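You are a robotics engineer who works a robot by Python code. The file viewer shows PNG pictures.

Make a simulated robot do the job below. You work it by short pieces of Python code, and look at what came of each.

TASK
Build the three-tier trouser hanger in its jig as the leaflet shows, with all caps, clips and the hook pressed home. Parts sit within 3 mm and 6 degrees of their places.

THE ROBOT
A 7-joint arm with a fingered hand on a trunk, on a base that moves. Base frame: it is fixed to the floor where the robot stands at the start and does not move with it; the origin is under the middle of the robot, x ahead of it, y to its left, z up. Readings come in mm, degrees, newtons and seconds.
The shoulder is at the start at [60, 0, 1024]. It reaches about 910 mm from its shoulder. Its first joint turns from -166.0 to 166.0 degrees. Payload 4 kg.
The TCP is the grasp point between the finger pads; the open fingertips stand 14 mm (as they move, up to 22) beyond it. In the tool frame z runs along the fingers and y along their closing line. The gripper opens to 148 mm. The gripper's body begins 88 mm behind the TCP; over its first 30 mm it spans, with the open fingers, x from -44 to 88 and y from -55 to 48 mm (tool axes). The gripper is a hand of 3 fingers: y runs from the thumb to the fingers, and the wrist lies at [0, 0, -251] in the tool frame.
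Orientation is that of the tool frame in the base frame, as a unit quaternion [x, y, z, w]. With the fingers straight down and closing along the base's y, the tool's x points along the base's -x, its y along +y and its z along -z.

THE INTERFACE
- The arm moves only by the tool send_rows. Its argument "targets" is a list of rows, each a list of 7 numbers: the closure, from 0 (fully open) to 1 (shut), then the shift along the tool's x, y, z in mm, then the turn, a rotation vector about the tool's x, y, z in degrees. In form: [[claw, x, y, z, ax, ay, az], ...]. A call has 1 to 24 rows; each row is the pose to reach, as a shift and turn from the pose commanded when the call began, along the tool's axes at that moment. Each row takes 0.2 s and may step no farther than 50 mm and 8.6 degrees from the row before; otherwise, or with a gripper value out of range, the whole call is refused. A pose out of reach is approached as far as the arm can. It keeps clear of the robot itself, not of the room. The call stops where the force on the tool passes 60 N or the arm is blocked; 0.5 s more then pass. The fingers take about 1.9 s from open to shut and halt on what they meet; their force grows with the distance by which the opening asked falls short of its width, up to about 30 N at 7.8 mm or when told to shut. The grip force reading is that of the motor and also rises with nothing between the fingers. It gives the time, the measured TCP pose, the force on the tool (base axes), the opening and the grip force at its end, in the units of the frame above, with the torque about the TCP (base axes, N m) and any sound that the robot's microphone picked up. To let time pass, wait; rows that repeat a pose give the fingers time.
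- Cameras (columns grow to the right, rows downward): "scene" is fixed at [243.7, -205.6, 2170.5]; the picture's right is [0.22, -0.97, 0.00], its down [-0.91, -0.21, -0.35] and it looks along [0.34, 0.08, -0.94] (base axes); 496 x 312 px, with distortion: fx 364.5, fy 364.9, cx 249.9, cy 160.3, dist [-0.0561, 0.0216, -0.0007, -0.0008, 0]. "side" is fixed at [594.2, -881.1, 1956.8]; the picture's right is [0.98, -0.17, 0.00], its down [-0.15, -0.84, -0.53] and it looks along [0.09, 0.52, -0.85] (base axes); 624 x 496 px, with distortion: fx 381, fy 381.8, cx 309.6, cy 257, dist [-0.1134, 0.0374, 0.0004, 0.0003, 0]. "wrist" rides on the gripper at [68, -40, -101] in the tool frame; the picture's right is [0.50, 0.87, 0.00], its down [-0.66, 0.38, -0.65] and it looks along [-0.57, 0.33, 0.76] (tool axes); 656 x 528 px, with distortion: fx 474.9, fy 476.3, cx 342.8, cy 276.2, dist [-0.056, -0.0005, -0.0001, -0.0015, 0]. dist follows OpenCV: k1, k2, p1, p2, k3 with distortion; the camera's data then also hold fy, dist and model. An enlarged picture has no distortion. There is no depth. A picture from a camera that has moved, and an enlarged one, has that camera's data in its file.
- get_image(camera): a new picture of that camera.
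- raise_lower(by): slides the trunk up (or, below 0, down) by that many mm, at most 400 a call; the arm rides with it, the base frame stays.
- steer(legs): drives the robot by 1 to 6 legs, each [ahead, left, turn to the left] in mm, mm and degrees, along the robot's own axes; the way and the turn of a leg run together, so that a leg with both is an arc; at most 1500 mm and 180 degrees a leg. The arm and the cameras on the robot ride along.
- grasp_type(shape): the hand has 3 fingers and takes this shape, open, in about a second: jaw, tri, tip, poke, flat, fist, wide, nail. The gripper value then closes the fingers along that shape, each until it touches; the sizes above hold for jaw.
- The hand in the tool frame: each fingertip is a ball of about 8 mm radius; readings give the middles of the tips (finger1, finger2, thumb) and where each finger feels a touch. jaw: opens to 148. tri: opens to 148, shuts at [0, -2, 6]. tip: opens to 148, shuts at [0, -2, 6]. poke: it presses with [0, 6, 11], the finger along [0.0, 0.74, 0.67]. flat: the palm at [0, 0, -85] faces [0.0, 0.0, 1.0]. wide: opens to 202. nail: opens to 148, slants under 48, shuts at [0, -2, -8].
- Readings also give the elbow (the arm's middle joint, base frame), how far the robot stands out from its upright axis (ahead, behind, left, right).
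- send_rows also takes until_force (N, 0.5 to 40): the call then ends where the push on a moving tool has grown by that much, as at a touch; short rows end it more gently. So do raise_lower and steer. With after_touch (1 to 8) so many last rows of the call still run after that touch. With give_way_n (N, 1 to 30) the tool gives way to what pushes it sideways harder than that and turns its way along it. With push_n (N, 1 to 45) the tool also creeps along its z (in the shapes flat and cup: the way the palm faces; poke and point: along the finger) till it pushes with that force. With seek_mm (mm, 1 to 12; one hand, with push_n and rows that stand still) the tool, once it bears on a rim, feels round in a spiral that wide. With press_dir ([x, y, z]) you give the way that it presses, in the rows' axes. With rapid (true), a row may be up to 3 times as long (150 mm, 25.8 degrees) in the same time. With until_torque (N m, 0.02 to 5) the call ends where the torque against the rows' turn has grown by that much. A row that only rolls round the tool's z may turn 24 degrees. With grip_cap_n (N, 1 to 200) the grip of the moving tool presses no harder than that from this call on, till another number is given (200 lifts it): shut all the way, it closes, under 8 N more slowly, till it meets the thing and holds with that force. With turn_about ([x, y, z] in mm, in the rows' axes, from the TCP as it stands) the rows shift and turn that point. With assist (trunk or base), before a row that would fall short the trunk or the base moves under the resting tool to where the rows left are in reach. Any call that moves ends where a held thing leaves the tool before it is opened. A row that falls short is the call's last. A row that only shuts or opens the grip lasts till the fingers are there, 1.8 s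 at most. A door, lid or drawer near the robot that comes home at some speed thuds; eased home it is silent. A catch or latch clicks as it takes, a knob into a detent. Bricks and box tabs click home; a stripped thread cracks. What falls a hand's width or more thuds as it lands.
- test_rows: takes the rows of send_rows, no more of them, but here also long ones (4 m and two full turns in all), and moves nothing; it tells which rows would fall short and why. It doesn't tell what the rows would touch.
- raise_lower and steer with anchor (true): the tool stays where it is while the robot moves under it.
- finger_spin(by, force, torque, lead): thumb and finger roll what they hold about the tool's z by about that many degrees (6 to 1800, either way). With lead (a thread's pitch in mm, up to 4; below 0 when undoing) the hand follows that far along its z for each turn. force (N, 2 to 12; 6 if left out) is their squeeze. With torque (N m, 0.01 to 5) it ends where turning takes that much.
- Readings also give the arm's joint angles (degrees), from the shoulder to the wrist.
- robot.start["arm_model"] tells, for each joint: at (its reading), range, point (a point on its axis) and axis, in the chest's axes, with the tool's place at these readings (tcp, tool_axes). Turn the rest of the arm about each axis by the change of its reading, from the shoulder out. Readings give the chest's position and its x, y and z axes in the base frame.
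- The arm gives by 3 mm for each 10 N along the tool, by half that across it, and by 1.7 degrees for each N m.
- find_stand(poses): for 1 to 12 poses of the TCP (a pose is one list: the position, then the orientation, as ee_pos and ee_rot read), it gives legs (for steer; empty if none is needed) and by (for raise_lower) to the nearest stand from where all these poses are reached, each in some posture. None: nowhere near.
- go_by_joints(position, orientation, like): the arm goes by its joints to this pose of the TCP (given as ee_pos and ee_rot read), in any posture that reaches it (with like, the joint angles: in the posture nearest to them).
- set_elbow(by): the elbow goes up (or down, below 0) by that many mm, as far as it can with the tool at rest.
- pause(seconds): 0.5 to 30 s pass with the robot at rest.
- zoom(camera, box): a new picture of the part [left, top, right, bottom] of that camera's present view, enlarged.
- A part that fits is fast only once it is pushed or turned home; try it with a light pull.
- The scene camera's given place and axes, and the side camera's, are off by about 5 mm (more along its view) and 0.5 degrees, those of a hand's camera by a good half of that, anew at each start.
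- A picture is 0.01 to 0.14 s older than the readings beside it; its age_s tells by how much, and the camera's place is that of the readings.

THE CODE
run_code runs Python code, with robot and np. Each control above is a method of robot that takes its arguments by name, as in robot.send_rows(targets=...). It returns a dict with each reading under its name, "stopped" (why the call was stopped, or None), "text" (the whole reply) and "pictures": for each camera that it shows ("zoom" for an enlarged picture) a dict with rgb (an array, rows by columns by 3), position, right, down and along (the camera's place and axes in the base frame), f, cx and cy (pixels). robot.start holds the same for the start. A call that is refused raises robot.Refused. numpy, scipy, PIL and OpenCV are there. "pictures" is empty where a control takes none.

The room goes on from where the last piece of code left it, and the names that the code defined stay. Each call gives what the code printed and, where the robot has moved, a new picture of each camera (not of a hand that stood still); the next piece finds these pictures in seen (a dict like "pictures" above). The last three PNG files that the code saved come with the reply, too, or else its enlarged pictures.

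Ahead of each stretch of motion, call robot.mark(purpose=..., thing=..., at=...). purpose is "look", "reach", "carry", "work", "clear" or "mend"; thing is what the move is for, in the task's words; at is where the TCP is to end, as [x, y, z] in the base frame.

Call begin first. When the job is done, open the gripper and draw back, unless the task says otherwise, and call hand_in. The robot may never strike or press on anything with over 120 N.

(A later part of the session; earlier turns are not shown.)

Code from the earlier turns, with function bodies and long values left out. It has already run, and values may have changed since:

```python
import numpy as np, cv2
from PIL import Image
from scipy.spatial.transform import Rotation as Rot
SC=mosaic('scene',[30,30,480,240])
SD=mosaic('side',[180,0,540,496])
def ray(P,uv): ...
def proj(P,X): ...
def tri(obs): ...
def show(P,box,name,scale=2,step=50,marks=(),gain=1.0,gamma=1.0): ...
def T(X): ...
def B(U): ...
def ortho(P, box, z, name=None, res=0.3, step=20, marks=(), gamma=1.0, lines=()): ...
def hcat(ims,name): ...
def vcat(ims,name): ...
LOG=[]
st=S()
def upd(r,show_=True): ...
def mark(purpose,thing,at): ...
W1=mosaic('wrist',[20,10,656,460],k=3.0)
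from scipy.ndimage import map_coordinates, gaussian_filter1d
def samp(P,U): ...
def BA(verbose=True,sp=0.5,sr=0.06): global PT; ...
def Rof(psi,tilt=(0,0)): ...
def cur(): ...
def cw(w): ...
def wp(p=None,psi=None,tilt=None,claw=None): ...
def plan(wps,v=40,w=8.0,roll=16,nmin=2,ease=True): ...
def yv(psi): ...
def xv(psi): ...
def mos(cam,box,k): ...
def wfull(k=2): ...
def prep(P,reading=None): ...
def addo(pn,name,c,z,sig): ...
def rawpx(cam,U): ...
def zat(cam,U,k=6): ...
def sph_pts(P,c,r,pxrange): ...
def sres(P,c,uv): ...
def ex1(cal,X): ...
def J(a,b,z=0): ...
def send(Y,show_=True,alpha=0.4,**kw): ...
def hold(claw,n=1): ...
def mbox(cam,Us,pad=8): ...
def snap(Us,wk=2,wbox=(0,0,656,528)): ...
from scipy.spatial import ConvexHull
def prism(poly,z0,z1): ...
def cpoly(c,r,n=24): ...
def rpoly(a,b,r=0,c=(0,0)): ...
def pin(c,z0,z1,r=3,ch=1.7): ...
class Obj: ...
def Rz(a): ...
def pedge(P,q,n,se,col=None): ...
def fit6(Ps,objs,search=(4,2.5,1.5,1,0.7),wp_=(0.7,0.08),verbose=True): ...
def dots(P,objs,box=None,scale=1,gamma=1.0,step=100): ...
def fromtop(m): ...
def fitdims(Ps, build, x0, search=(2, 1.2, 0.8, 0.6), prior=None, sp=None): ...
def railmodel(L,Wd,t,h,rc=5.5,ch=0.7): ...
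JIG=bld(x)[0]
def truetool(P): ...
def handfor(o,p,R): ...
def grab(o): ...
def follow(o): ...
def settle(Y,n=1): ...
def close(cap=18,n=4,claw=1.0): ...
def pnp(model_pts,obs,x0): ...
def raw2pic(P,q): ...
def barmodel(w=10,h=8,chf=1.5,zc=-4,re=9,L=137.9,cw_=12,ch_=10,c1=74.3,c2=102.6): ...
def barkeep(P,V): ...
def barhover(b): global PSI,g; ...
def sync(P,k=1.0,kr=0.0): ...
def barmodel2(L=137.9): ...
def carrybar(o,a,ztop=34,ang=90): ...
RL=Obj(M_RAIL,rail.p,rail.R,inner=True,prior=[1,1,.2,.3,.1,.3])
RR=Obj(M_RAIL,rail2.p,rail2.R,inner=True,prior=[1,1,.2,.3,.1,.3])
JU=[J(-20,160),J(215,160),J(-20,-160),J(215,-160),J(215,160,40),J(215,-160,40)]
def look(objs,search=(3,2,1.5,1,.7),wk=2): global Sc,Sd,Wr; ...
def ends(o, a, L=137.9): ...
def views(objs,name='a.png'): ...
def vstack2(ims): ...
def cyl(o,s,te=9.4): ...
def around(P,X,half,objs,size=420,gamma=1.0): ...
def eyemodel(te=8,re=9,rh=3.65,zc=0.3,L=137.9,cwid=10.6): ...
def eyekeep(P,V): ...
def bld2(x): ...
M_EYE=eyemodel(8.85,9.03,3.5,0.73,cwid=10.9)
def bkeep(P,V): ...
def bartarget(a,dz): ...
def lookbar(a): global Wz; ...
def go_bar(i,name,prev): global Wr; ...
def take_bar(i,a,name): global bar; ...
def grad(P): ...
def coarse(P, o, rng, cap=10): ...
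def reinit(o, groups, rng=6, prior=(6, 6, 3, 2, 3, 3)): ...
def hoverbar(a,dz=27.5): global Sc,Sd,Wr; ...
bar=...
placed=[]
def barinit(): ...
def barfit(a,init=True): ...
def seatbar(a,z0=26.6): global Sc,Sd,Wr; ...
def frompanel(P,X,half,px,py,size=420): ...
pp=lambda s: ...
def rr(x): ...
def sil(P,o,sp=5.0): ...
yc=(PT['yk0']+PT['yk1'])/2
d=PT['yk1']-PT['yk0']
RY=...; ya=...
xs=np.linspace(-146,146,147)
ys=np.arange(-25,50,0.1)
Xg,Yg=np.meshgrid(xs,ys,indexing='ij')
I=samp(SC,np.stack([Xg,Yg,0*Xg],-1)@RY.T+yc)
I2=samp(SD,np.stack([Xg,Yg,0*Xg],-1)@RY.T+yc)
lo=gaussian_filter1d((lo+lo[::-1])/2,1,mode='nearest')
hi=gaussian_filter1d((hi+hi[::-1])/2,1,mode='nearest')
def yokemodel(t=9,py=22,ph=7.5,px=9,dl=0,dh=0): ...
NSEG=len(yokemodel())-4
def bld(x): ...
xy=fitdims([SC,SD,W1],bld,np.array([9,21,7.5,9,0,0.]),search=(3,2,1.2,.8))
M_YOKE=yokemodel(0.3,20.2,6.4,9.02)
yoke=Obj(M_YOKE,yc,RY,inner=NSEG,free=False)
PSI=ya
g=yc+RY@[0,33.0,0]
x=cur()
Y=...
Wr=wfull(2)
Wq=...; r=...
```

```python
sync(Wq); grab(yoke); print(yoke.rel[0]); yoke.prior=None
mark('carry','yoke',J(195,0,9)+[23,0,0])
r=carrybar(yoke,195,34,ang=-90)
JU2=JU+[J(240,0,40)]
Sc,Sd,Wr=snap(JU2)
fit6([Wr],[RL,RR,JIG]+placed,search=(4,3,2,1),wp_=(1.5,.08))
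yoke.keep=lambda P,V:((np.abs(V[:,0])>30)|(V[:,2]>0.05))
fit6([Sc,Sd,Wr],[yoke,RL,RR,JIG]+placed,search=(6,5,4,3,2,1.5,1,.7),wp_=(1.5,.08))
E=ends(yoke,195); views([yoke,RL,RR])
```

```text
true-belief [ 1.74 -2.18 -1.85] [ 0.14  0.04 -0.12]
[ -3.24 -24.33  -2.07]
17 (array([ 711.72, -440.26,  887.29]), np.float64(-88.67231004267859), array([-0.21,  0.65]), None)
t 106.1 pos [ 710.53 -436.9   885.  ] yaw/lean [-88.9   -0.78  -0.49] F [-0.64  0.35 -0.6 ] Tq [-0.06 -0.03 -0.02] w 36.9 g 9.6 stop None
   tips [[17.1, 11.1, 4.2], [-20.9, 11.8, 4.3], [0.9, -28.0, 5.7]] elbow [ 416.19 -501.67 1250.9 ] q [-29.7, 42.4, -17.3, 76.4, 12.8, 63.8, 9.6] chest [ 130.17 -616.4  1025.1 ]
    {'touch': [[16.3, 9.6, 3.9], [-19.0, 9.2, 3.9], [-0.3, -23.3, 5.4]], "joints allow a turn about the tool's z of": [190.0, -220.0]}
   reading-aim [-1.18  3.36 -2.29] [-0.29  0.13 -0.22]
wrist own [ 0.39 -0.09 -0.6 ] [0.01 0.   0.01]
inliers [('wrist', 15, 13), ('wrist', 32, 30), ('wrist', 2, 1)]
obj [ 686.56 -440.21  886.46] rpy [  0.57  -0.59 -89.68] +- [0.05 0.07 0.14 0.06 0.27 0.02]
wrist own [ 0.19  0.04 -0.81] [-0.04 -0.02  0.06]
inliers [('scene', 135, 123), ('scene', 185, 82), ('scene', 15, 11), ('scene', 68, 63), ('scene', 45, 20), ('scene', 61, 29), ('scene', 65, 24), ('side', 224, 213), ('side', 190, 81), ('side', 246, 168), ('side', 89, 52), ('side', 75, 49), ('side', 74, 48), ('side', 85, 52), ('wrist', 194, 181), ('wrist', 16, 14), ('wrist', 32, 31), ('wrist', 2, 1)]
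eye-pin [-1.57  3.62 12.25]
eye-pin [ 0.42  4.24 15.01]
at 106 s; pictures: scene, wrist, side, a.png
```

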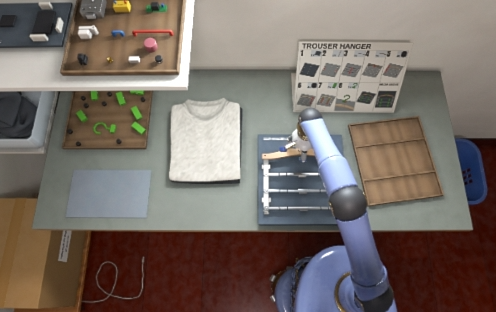

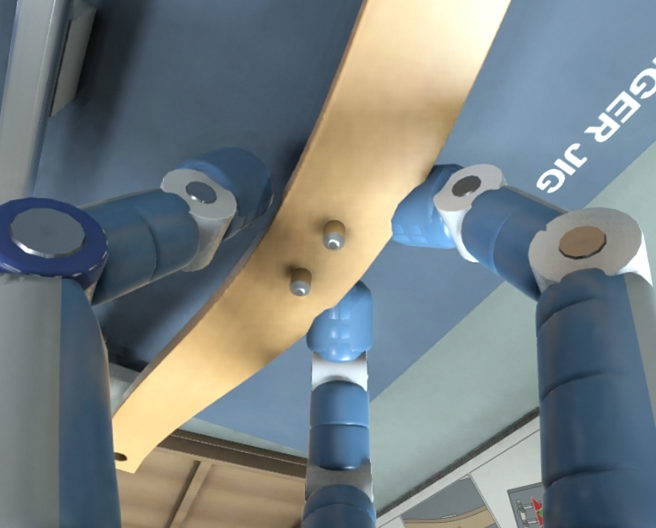

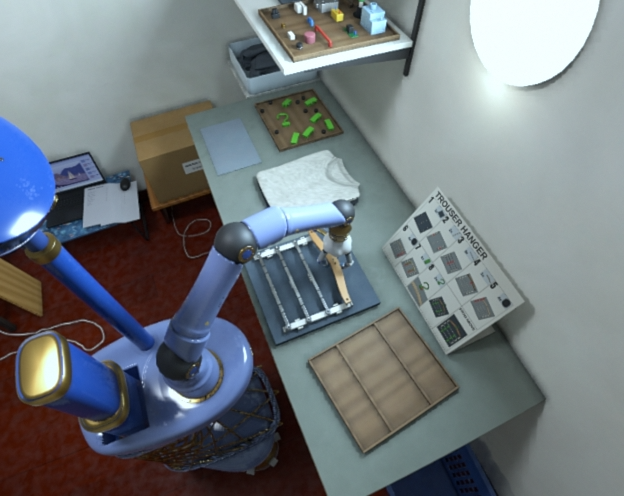

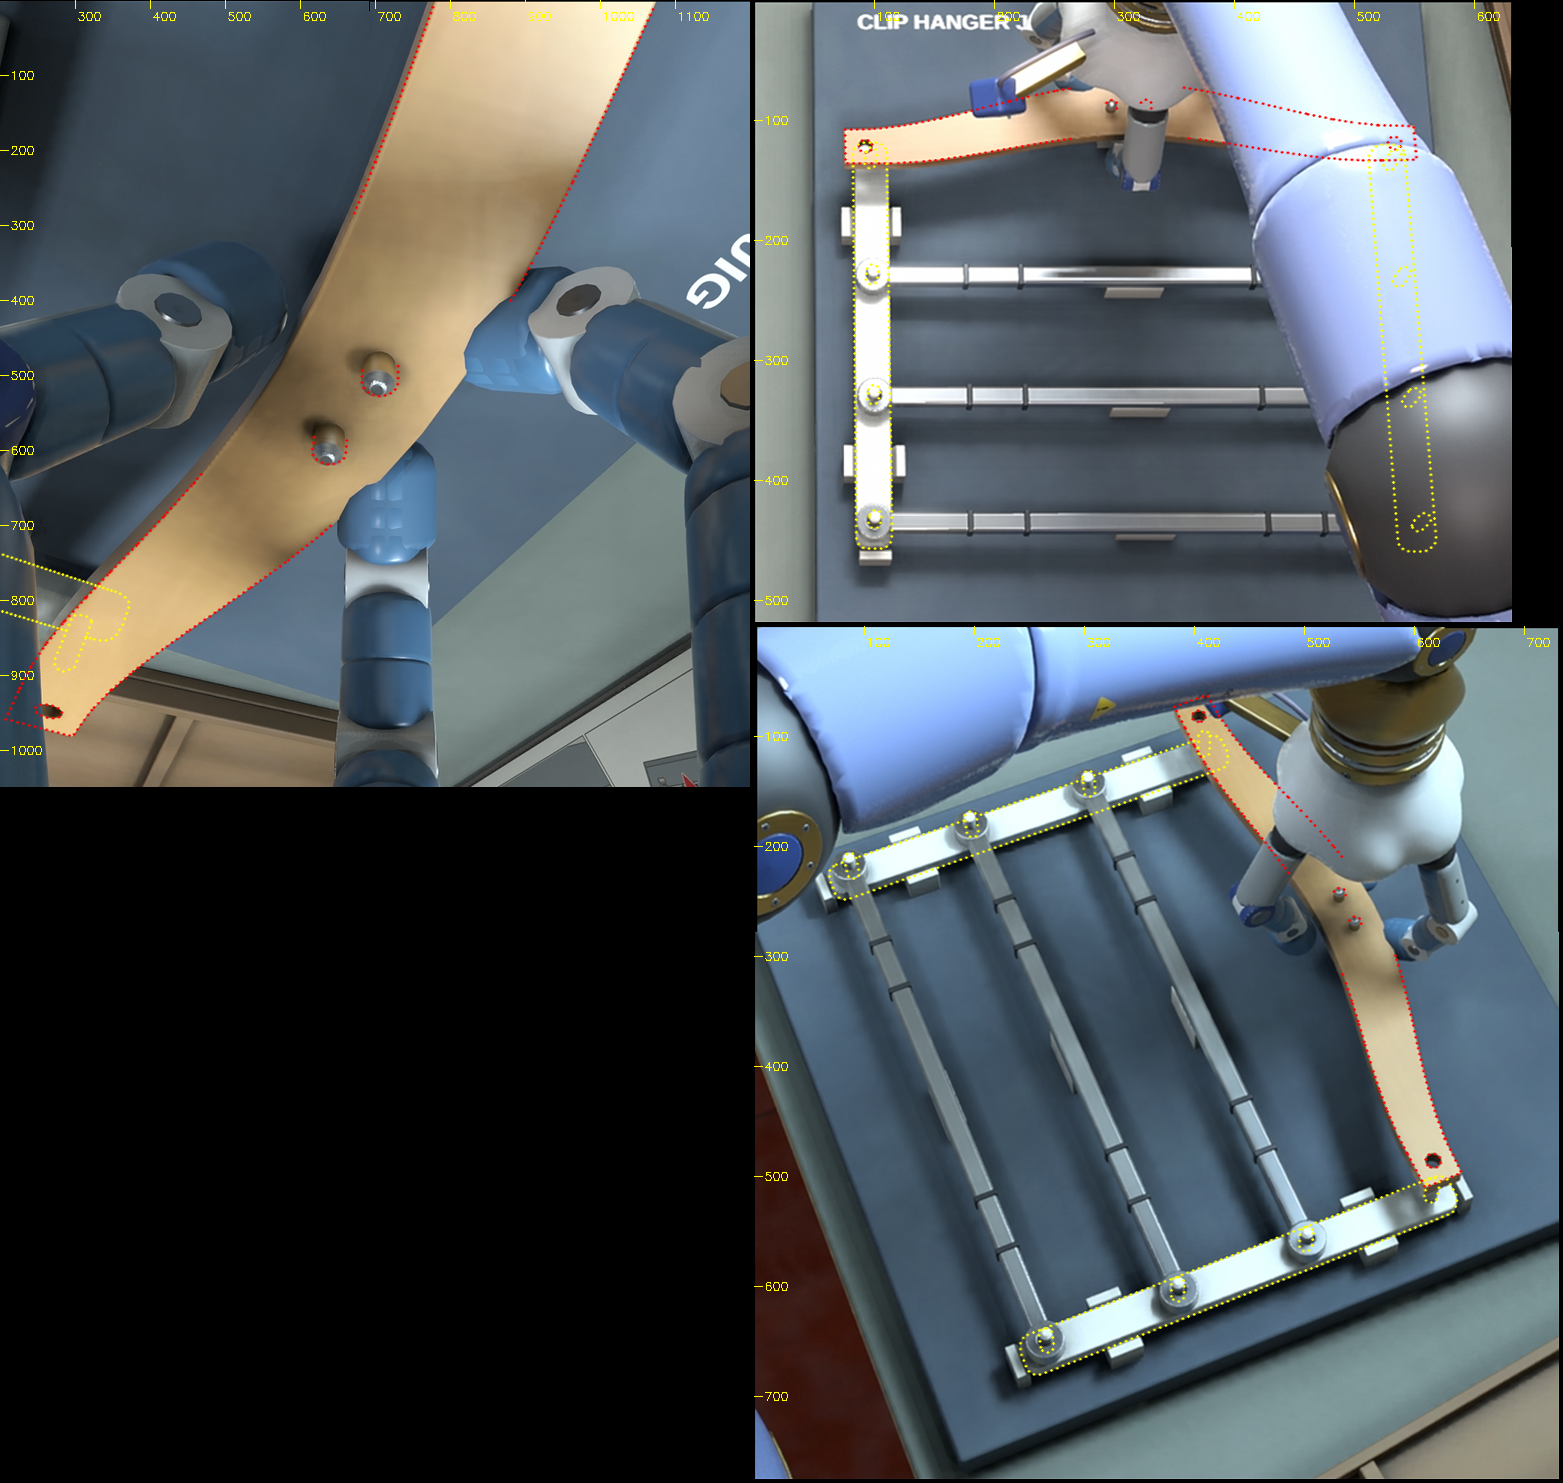

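```python
def railkeep(P,V): return (np.abs(np.abs(V[:,0])-65)<22)|(np.abs(V[:,0])<22)|(V[:,2]>10)|(V[:,0]<-106)
RL.keep=RR.keep=railkeep
def refit_rails(Ps):
    RL.free=RR.free=True; fit6(Ps,[RL,RR],search=(1.5,1,.7,.5)); RL.free=RR.free=False
refit_rails([Sc,Sd])
def ytarget(dz):
    p,R=bartarget(195,dz); return p,R@Rz(180)
def yokefit(search=(3,2,1.5,1,.7)):
    fit6([Sc,Sd,Wr],[yoke,RL,RR,JIG]+placed,search=search,wp_=(1.5,.08)); E=ends(yoke,195); sync(Wr); grab(yoke)
    vcat([np.hstack([around(Sc,E[0][0],20,ob_,420),around(Sd,E[0][0],20,ob_),around(Sd,E[1][0],20,ob_)]) for ob_ in([yoke,RL,RR],[])],'a.png'); return E
E=yokefit((1,.7))
r=send(settle(plan([handfor(yoke,*ytarget(27.8))],v=2,w=1,nmin=3)),alpha=0); follow(yoke)
Sc,Sd,Wr=snap(JU2); E=yokefit()
```

```text
obj [ 589.25 -306.23  856.21] rpy [ 0.09  0.09 -0.31] +- [0.1  0.04 0.09 0.25 0.07 0.03]
obj [ 589.52 -582.06  855.93] rpy [ 0.05 -0.11 -0.39] +- [0.11 0.08 0.18 0.27 0.1  0.05]
inliers [('scene', 121, 111), ('scene', 5, 4), ('side', 132, 120), ('side', 153, 131)]
obj [ 686.57 -440.22  886.46] rpy [  0.68  -0.6  -89.68] +- [0.05 0.07 0.14 0.06 0.27 0.02]
wrist own [ 0.19 -0.04 -0.77] [-0.04 -0.03  0.05]
inliers [('scene', 135, 124), ('scene', 121, 112), ('scene', 5, 4), ('scene', 68, 63), ('scene', 45, 20), ('scene', 61, 29), ('scene', 65, 24), ('side', 221, 211), ('side', 132, 120), ('side', 153, 131), ('side', 89, 52), ('side', 75, 49), ('side', 74, 48), ('side', 85, 52), ('wrist', 189, 178), ('wrist', 8, 8), ('wrist', 32, 32), ('wrist', 2, 1)]
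eye-pin [-0.97  4.45 12.21]
eye-pin [ 0.34  4.64 15.04]
true-belief [ 0.09  2.16 -1.51] [-0.18  0.01 -0.05]
t 107.2 pos [ 711.38 -441.8   884.1 ] yaw/lean [-88.8   -1.13   0.11] F [-0.25  0.26 -0.5 ] Tq [-0.    0.04 -0.02] w 36.9 g 10.2 stop None
   tips [[17.1, 11.1, 4.2], [-20.9, 11.8, 4.3], [0.9, -28.0, 5.7]] elbow [ 418.89 -505.15 1247.3 ] q [-28.6, 42.4, -17.0, 76.4, 13.2, 64.1, 8.6] chest [ 130.29 -616.32 1025.1 ]
    {'touch': [[15.7, 9.1, 3.7], [-19.0, 8.8, 3.7], [0.4, -22.7, 5.9]], "joints allow a turn about the tool's z of": [190.0, -220.0]}
   reading-aim [-0.27 -0.4   2.15] [-0.2  -0.24  0.2 ]
obj [ 687.06 -445.65  886.5 ] rpy [  0.07   0.01 -89.69] +- [0.05 0.07 0.16 0.07 0.27 0.03]
wrist own [0.06 0.19 0.33] [-0.05 -0.03  0.02]
inliers [('scene', 137, 123), ('scene', 122, 112), ('scene', 9, 5), ('scene', 70, 61), ('scene', 55, 27), ('scene', 68, 36), ('scene', 64, 22), ('side', 224, 209), ('side', 130, 118), ('side', 153, 131), ('side', 92, 51), ('side', 77, 47), ('side', 72, 49), ('side', 80, 48), ('wrist', 192, 183), ('wrist', 8, 8), ('wrist', 27, 26), ('wrist', 2, 2)]
eye-pin [-0.46 -0.98 13.72]
eye-pin [ 0.82 -0.8  13.63]
true-belief [ 0.19 -0.76  2.69] [-0.2  -0.25  0.22]
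at 107 s; pictures: scene, wrist, side, a.png
```

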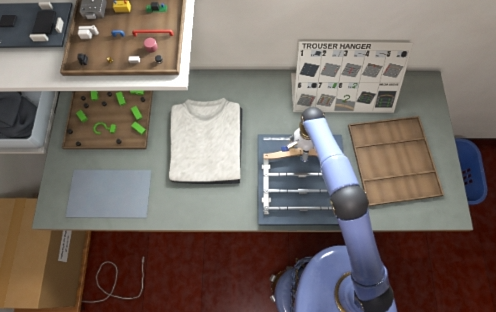

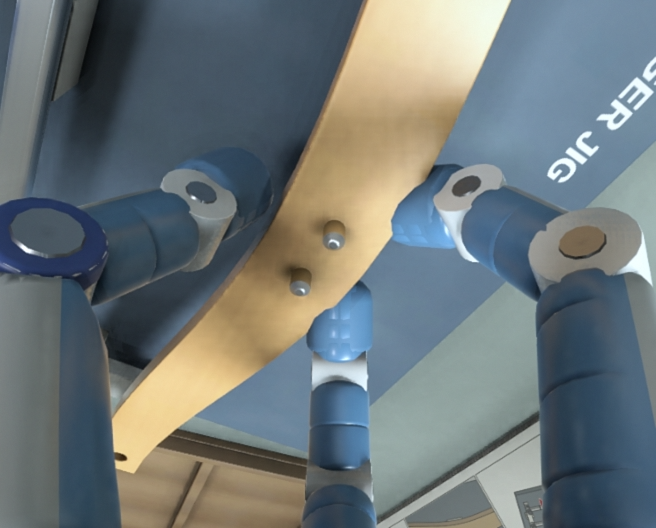

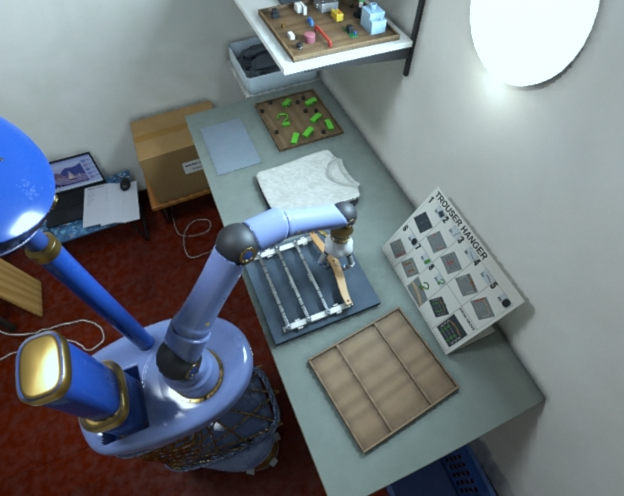

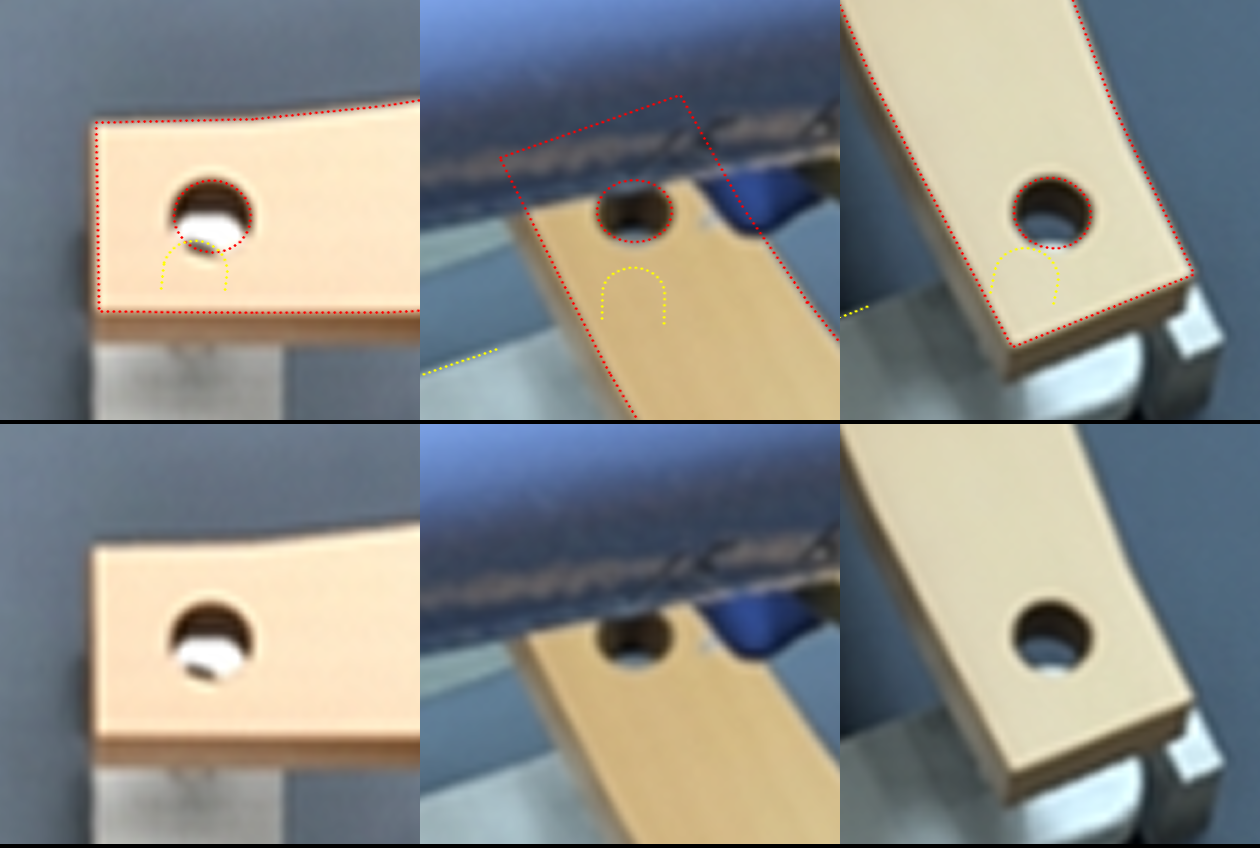

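```python
Y=plan([handfor(yoke,*ytarget(27)),handfor(yoke,*ytarget(22)),handfor(yoke,*ytarget(6.5))],v=1.8,w=0.35,nmin=4)
print(len(Y)); r=send(Y,until_force=3.5); follow(yoke); print(yoke.p)
Sc,Sd,Wr=snap(JU2); E=yokefit((4,3,2,1.5,1,.7))
```

```text
17
t 110.1 pos [ 710.78 -443.1   870.4 ] yaw/lean [-89.05  -1.2    0.21] F [ 0.47 -0.21  0.6 ] Tq [0.   0.   0.01] w 36.9 g 9.8 stop stopped in row 12: the force on the tool changed by as much as was asked; the commanded pose now lies on the row's line, as far along as the tool got
   tips [[17.1, 11.1, 4.2], [-20.9, 11.8, 4.3], [0.9, -28.0, 5.7]] elbow [ 421.62 -501.25 1246.6 ] q [-28.6, 43.2, -16.7, 77.6, 13.4, 62.2, 8.5] chest [ 130.31 -616.23 1025.1 ]
    {'touch': [[16.9, 9.2, 3.5], [-19.9, 8.6, 3.2], [0.4, -23.1, 6.4]], "joints allow a turn about the tool's z of": [190.0, -220.0], 'stopped in row 12': "the force on the tool changed by as much as was asked; the commanded pose now lies on the row's line, as far along as the tool got"}
time: 110.1
ee_pos: [790.8, -276.0, 870.4]
ee_rot: [0.618, 0.786, -0.007, -0.008]
ft_force: [0.5, -0.1, 0.6]
wrist_torque: [0.0, 0.0, 0.01]
width: 36.9
grasp_force: 9.8
shape: jaw
fingertips: [[17.1, 11.1, 4.2], [-20.9, 11.8, 4.3], [0.9, -28.0, 5.7]]
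touch: [[16.9, 9.2, 3.5], [-19.9, 8.6, 3.2], [0.4
[ 685.99 -446.57  872.2 ]
obj [ 686.13 -445.61  872.33] rpy [ -0.23   1.49 -89.95] +- [0.06 0.08 0.19 0.08 0.27 0.03]
wrist own [-0.11  0.62 -0.22] [-0.03 -0.    0.07]
inliers [('scene', 139, 119), ('scene', 124, 109), ('scene', 3, 0), ('scene', 62, 54), ('scene', 49, 21), ('scene', 62, 30), ('scene', 64, 21), ('side', 220, 199), ('side', 132, 117), ('side', 157, 133), ('side', 77, 48), ('side', 78, 47), ('side', 74, 48), ('side', 83, 49), ('wrist', 194, 179), ('wrist', 11, 3), ('wrist', 30, 29)]
eye-pin [-0.76 -0.98  3.11]
eye-pin [-0.74 -0.71 -4.12]
true-belief [-0.07  0.91  0.31] [-0.02  0.02  0.18]
at 110 s; pictures: scene, wrist, side, a.png
```

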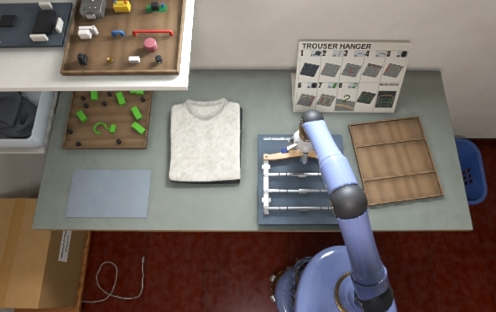

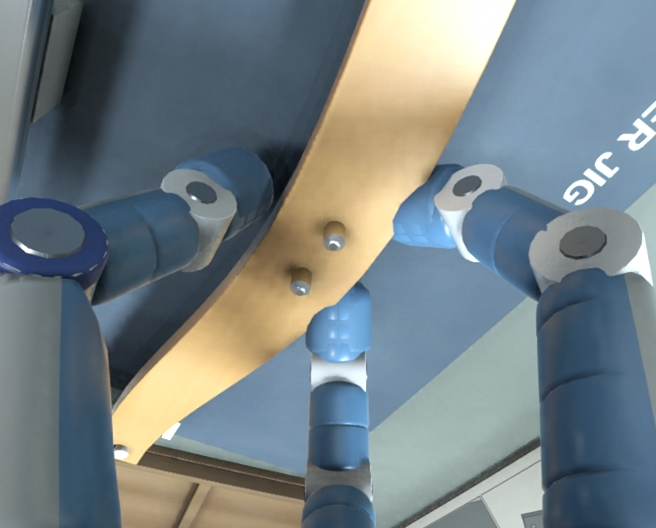

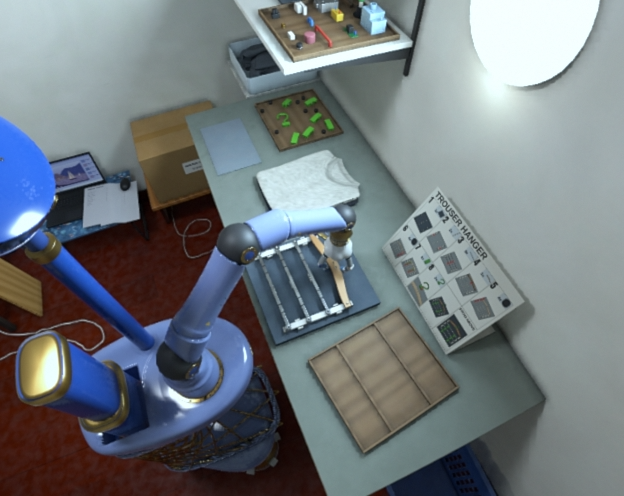

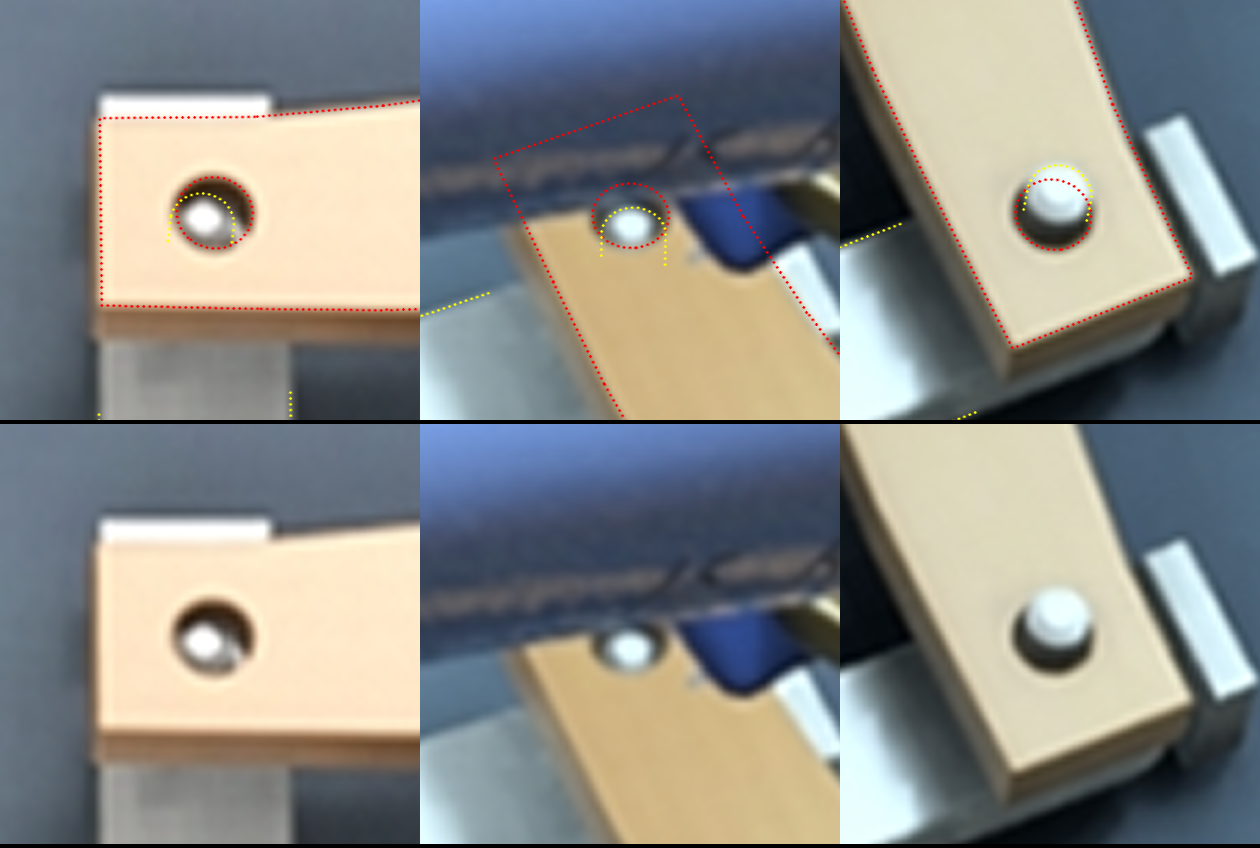

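```python
x=cur()
r=send(plan([wp(x[:3]+[0.9,1.4,-0.5],x[3],x[4:6]),wp(x[:3]+[1.0,1.5,-9])],v=1.5,nmin=4),until_force=6); follow(yoke); print(yoke.p)
Sc,Sd,Wr=snap(JU2); E=yokefit((4,3,2,1.5,1,.7))
```

```text
t 112.0 pos [ 709.44 -440.85  862.4 ] yaw/lean [-89.05  -1.13   0.12] F [0.04 0.2  0.4 ] Tq [-0.03  0.02 -0.01] w 36.9 g 9.5 stop None
   tips [[17.1, 11.1, 4.2], [-20.9, 11.8, 4.3], [0.9, -28.0, 5.7]] elbow [ 423.28 -499.78 1243.7 ] q [-28.6, 43.9, -16.5, 77.8, 13.5, 61.3, 8.5] chest [ 130.1  -616.28 1025.1 ]
    {'touch': [[17.2, 9.6, 5.0], [-20.6, 8.3, 4.0], [0.1, -22.7, 6.7]], "joints allow a turn about the tool's z of": [190.0, -220.0]}
   reading-aim [-2.26 -0.16  0.69] [-0.09 -0.07  0.  ]
[ 686.22 -444.17  863.59]
obj [ 686.2  -444.26  864.7 ] rpy [ -0.01   0.03 -89.9 ] +- [0.05 0.08 0.16 0.07 0.27 0.03]
wrist own [ 0.57  0.21 -0.17] [-0.01 -0.    0.11]
inliers [('scene', 133, 118), ('scene', 126, 106), ('scene', 7, 4), ('scene', 58, 54), ('scene', 47, 19), ('scene', 54, 24), ('scene', 65, 23), ('side', 220, 202), ('side', 129, 97), ('side', 159, 91), ('side', 78, 51), ('side', 74, 47), ('side', 73, 48), ('side', 79, 52), ('wrist', 193, 183), ('wrist', 4, 3), ('wrist', 41, 38)]
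eye-pin [-0.82  0.41 -8.04]
eye-pin [-0.54  0.59 -8.23]
true-belief [ 0.07 -0.14  0.93] [-0.07 -0.08  0.24]
at 112 s; pictures: scene, wrist, side, a.png
```

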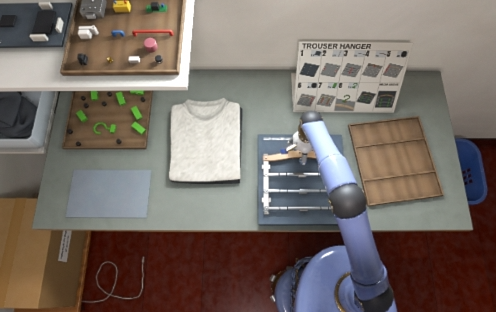

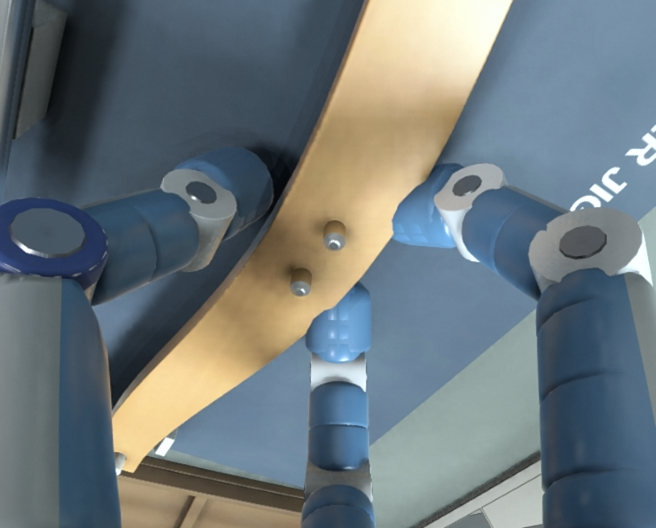

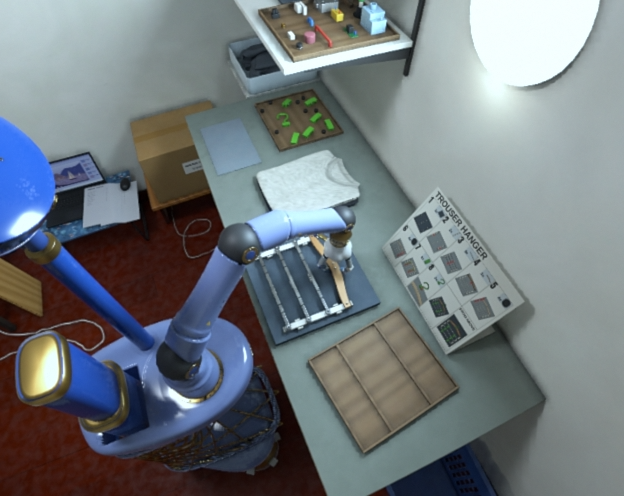

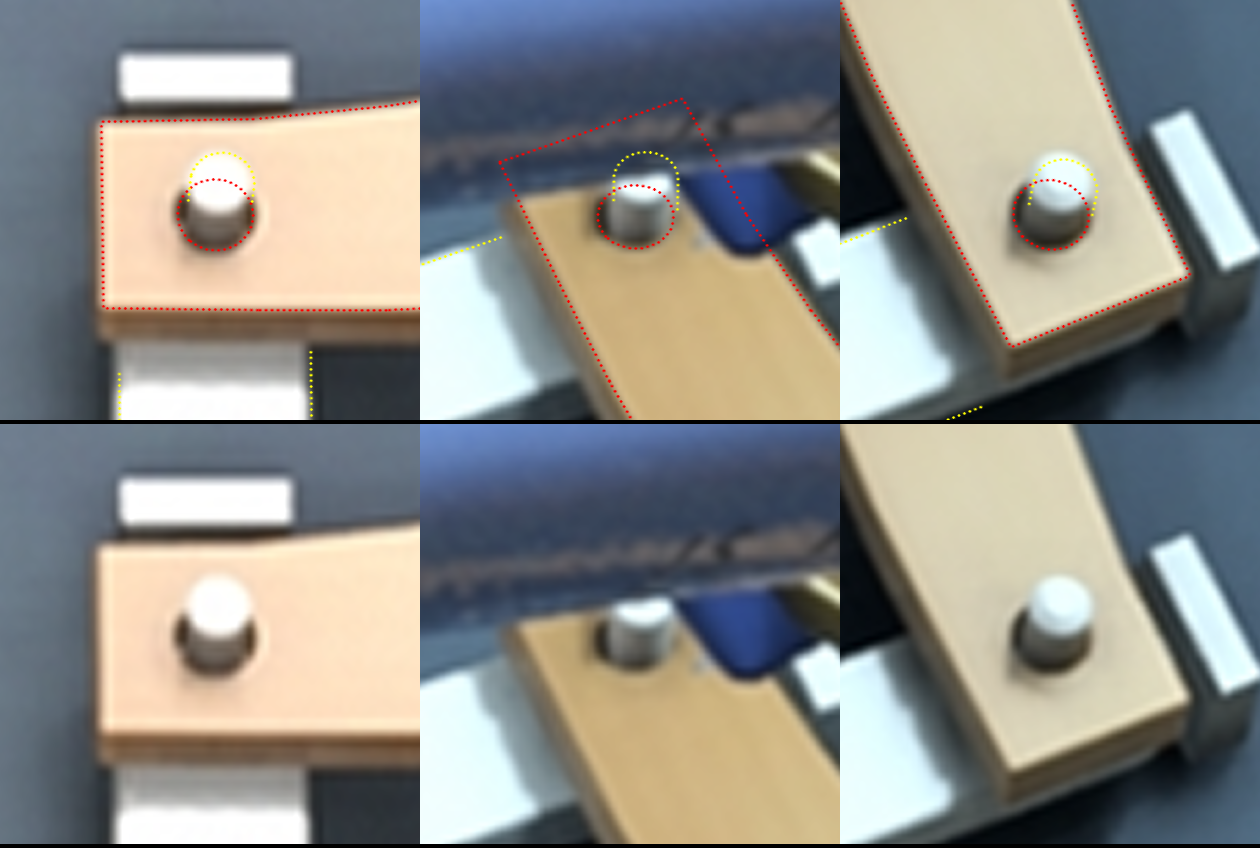

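```python
yoke.free=False; YK=(yoke.p.copy(),yoke.R.copy())
hcat([ortho(P,[700,1050,140,520],838,res=0.42) for P in (SC,SD)],'a.png')
show(SD,[560,250,1560,620],'b.png',scale=1.6,step=50);
show(SD,[680,640,1060,1030],'c.png',scale=3.6,step=20,gamma=.75);
```

```text
at 112 s; pictures: a.png, b.png, c.png
```

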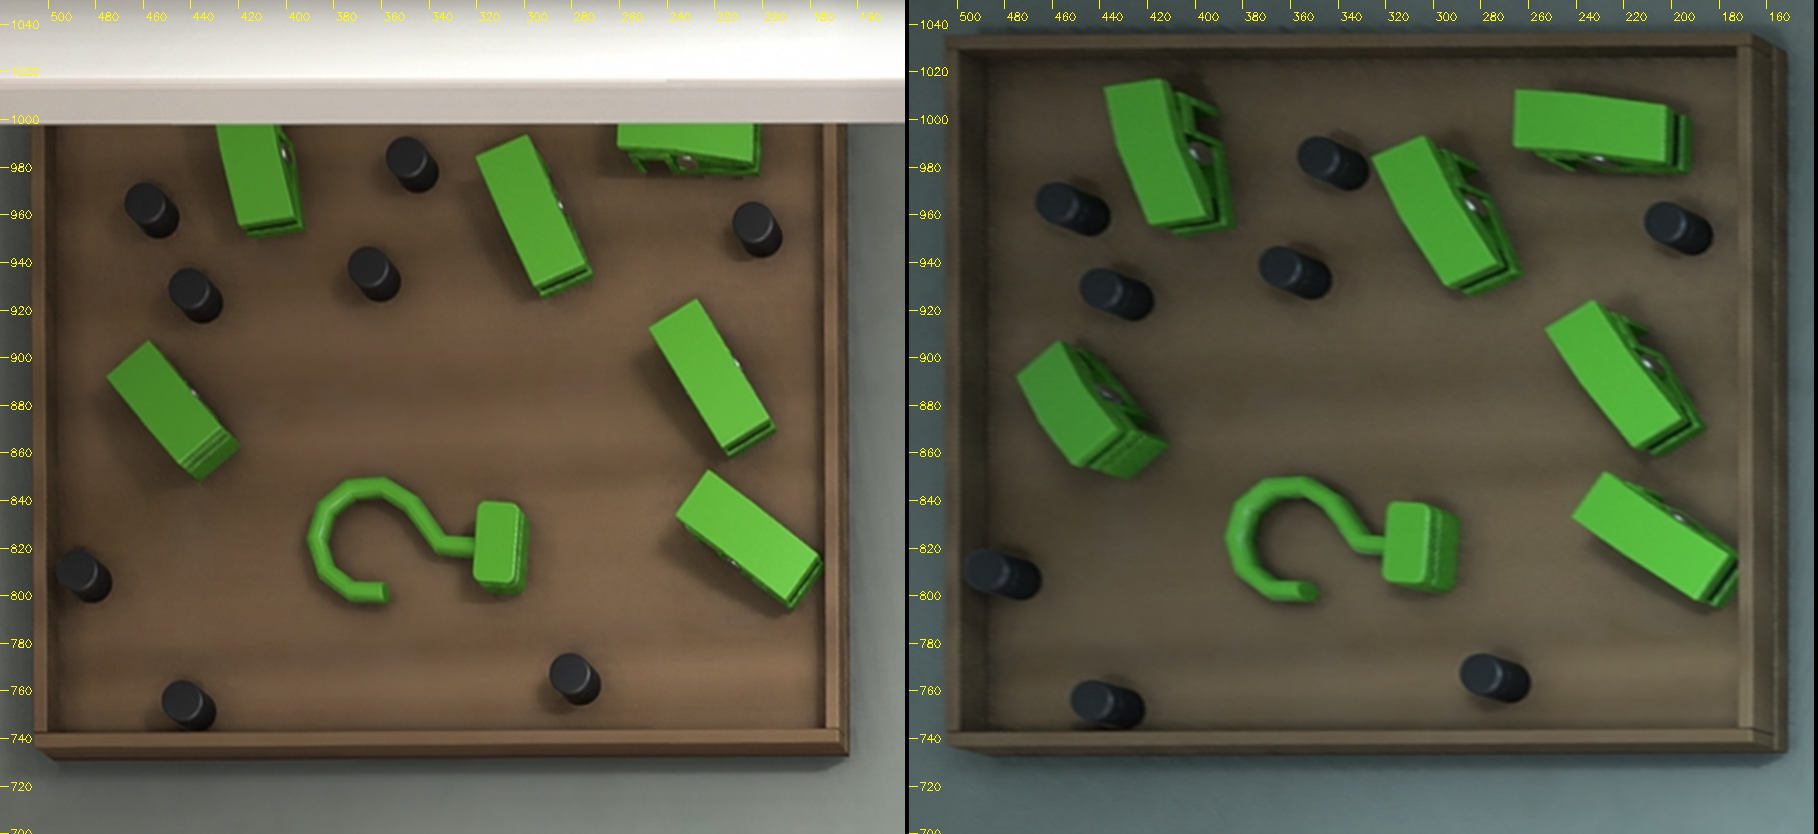

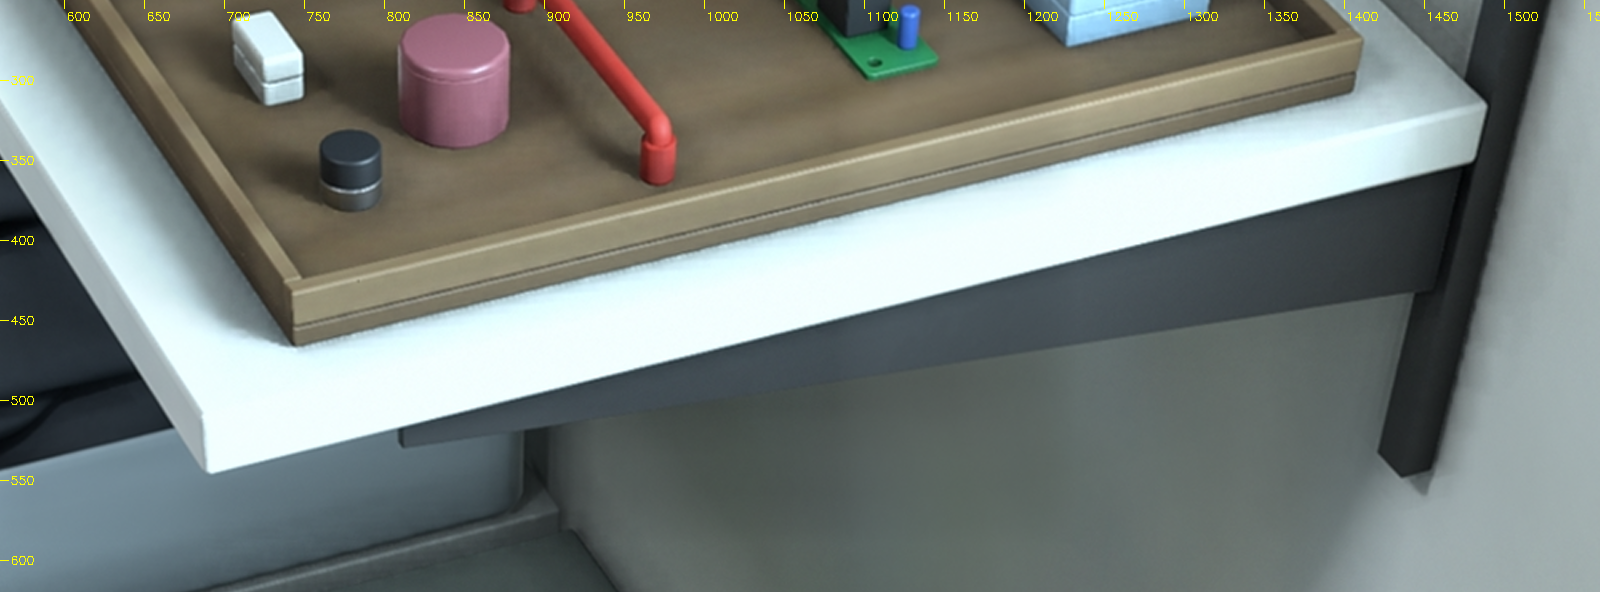

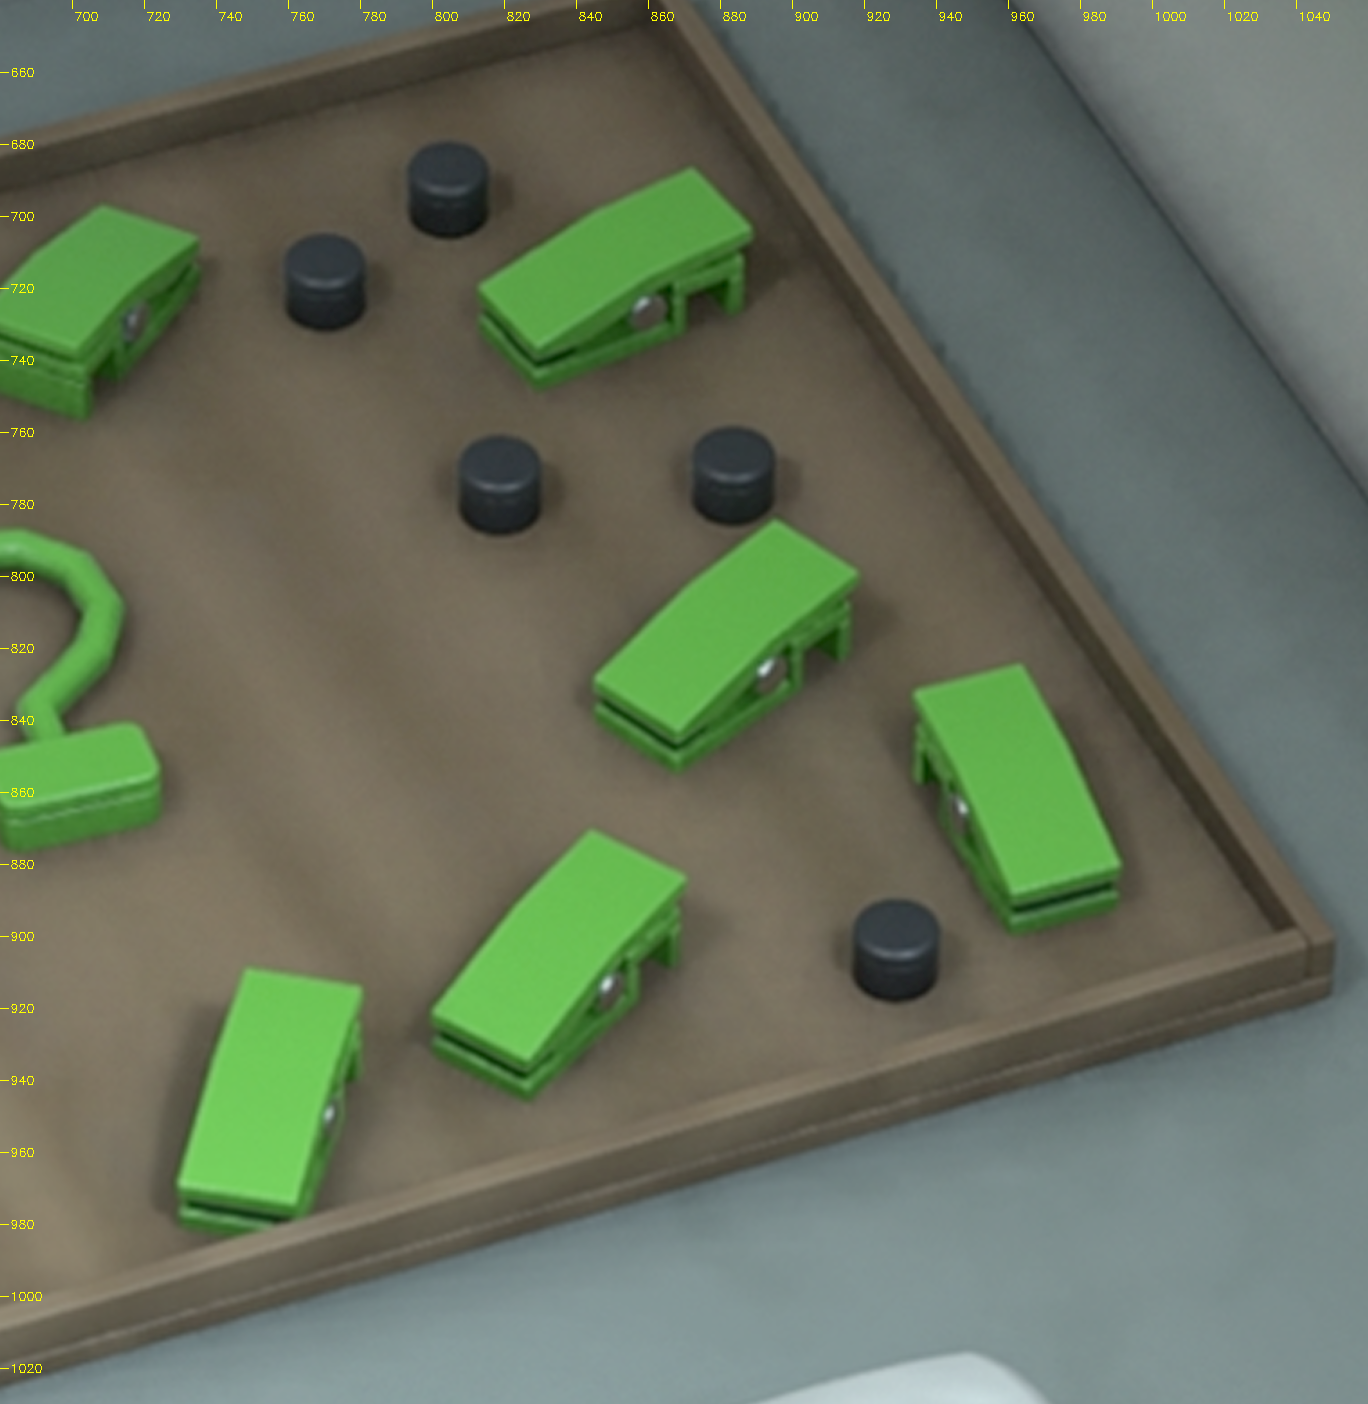

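```python
print('shelf top',T(tri([(SC,(973,358)),(SD,(687,508))])[0]),'bottom',T(tri([(SC,(972,377)),(SD,(692,545))])[0]))
def onplane(P,uv,axis,val):
    d=T(ray(P,uv)); o=T(P.pos); return o+d*(val-o[axis])/d[axis]
print('shelf back',onplane(SD,(1488,315),1,-85),onplane(SD,(1482,350),1,-85))
for v in(-70,-55): print('bracket',onplane(SD,(812,529),1,v),onplane(SD,(1455,432),1,v))
print('shirt',T(tri([(SC,(1290,912)),(SD,(680,1466))])[0]),T(tri([(SC,(868,918)),(SD,(526,1160))])[0]),T(tri([(SC,(1196,426)),(SD,(1146,1222))])[0]),T(tri([(SC,(1290,940)),(SD,(664,1492))])[0]))
capm=lambda r=8,h=14:[np.r_[prism(cpoly((0,0),r,32),-h,-1),prism(cpoly((0,0),r-1,32),-1,0)]]
C0=[(964,459.5),(929,441.5),(938.5,366),(984.5,350),(957,204.5),(811,488),(756,444),(767.5,281.5)]
def bld(x): return [Obj(capm(x[0],x[1]),[x[3+2*i],x[4+2*i],x[2]],col=(-1,0,0)) for i in range(8)]
xc=fitdims([SC,SD],bld,np.r_[8,13,839,np.ravel(C0)],search=(2,1.5,1,.7))
CAPS=[np.array([xc[3+2*i],xc[4+2*i],xc[2]]) for i in range(8)]; M_CAP=capm(xc[0],xc[1])
AM=robot.start['arm_model']
def fk(q):
    Rr=np.eye(3); t=np.zeros(3); pts_=[]
    for i in range(7):
        p=Rr@np.array(AM['point'][i])+t; ax=Rr@np.array(AM['axis'][i]); pts_.append(p)
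        Ri=Rot.from_rotvec(ax/np.linalg.norm(ax)*np.radians(q[i]-AM['at'][i])).as_matrix(); Rr=Ri@Rr; t=Ri@(t-p)+p
    return Rr@np.array(AM['tcp'])+t, Rr@np.array(AM['tool_axes']).T, np.array(pts_)
for r_ in LOG[-30::4]:
    p,R,P_=fk(r_['joint angles']); A=np.array(r_['chest axes']).T; c=np.array(r_['chest position'])
    print(T(A@p+c)-T(r_['ee_pos']),T(A@P_[3]+c)-T(r_['elbow']),np.linalg.norm(P_[3]-P_[1]),np.linalg.norm(P_[5]-P_[3]))
```

```text
shelf top [ 692.92  -86.91 1362.06] bottom [ 695.69  -83.   1341.91]
shelf back [1100.23  -85.   1359.93] [1101.6   -85.   1343.19]
bracket [ 759.08  -70.   1326.7 ] [1108.85  -70.   1293.11]
bracket [ 765.15  -55.   1316.43] [1120.63  -55.   1282.29]
shirt [ 609.84 -207.52  848.82] [603.4   57.33 853.68] [ 958.04 -138.43  844.99] [ 598.09 -207.02  827.59]
dims [  8.74  11.95 837.66 965.71 459.93 929.73 441.41 938.83 366.03 985.03 350.03 957.59 204.25 811.18 488.47 756.35 444.43 767.71 281.38] +- [0.03 0.11 0.1  0.08 0.1  0.09 0.1  0.08 0.1  0.09 0.1  0.09 0.1  0.1  0.13 0.09 0.11 0.09 0.1 ] inl 0.9578059071729957
[-1.14 -0.49 -0.02] [2.29 3.04 0.38] 338.5248720209962 325.40988094285376
[ 0.1  -0.63  0.73] [ 0.26 -1.39 -1.35] 338.524154389335 325.4079571678488
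[ 0.71  0.45 -0.03] [-0.95 -2.32 -0.81] 338.5247968115483 325.41005675558256
[-0.1  -0.55 -0.14] [-0.8  -1.46 -0.5 ] 338.5241221733025 325.4077459260534
[0.38 0.71 0.51] [-0.83  1.37 -3.53] 338.52476046755686 325.4100316223484
[ 0.66 -0.23  0.76] [-1.99 -0.91 -1.97] 338.524081784843 325.4074455788183
[-0.56 -0.81 -0.38] [ 0.73  2.33 -1.35] 338.52471642434125 325.40969295739586
[-1.57  0.22  0.19] [-1.5  -1.8  -0.02] 338.52394771805245 325.40773426697496
at 112 s; pictures: none, as the robot has not moved
```

```python
x=cur(); mark('clear','yoke',[x[0],x[1],890])
r=send(hold(cw(56)),alpha=0,show_=False)
mark('reach','first cap',[930,441,842])
Y=plan([wp([x[0],x[1],886],None,(0,0)),wp([690,-420,897],-105,None,cw(40)),wp([640,-375,897],-150,None,cw(26))],v=30)
print(len(Y)); r=send(Y)
def lift(by,**kw):
    x=cur(); r=upd(robot.raise_lower(by=by,**kw)); st.cmd=(x[:3]+[0,0,0 if kw.get('anchor') else by],Rof(x[3],x[4:6])); return r
r=lift(85)
Wp=mos('wrist',[0,200,656,528],2); Sp=mos('side',[60,290,330,496],4)
show(Wp,[0,0,Wp.rgb.shape[1],Wp.rgb.shape[0]],'a.png',1,gamma=.7); show(Sp,[0,0,Sp.rgb.shape[1],Sp.rgb.shape[0]],'b.png',1,gamma=.7);
```

```text
11
t 115.9 pos [ 640.06 -375.71  895.6 ] yaw/lean [-150.03   -0.23   -0.03] F [-0.32  0.38  1.  ] Tq [0.04 0.01 0.01] w 24.9 g 0.0 stop None
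   tips [[17.8, 9.6, 6.2], [-17.5, 10.4, 5.8], [-0.3, -21.1, 6.6]] elbow [ 351.74 -455.16 1277.7 ] q [-48.5, 36.6, -29.8, 88.4, 20.0, 60.6, 73.7] chest [ 130.19 -616.3  1025.1 ]
    {"joints allow a turn about the tool's z of": [120.0, -300.0]}
   reading-aim [ 0.06 -0.71 -1.4 ] [-0.03  0.23 -0.03]
t 117.4 pos [ 640.56 -376.23  979.7 ] yaw/lean [-149.99   -0.23   -0.03] F [-0.54  0.33  0.  ] Tq [-0.01  0.02  0.01] w 24.9 g 0.1 stop None
   tips [[17.8, 9.6, 6.2], [-17.5, 10.4, 5.8], [-0.3, -21.1, 6.6]] elbow [ 357.3  -456.42 1361.5 ] q [-49.2, 37.0, -31.0, 88.4, 20.9, 60.7, 72.9] chest [ 130.01 -616.67 1110.6 ]
at 117 s; pictures: scene, wrist, side, a.png, b.png
```

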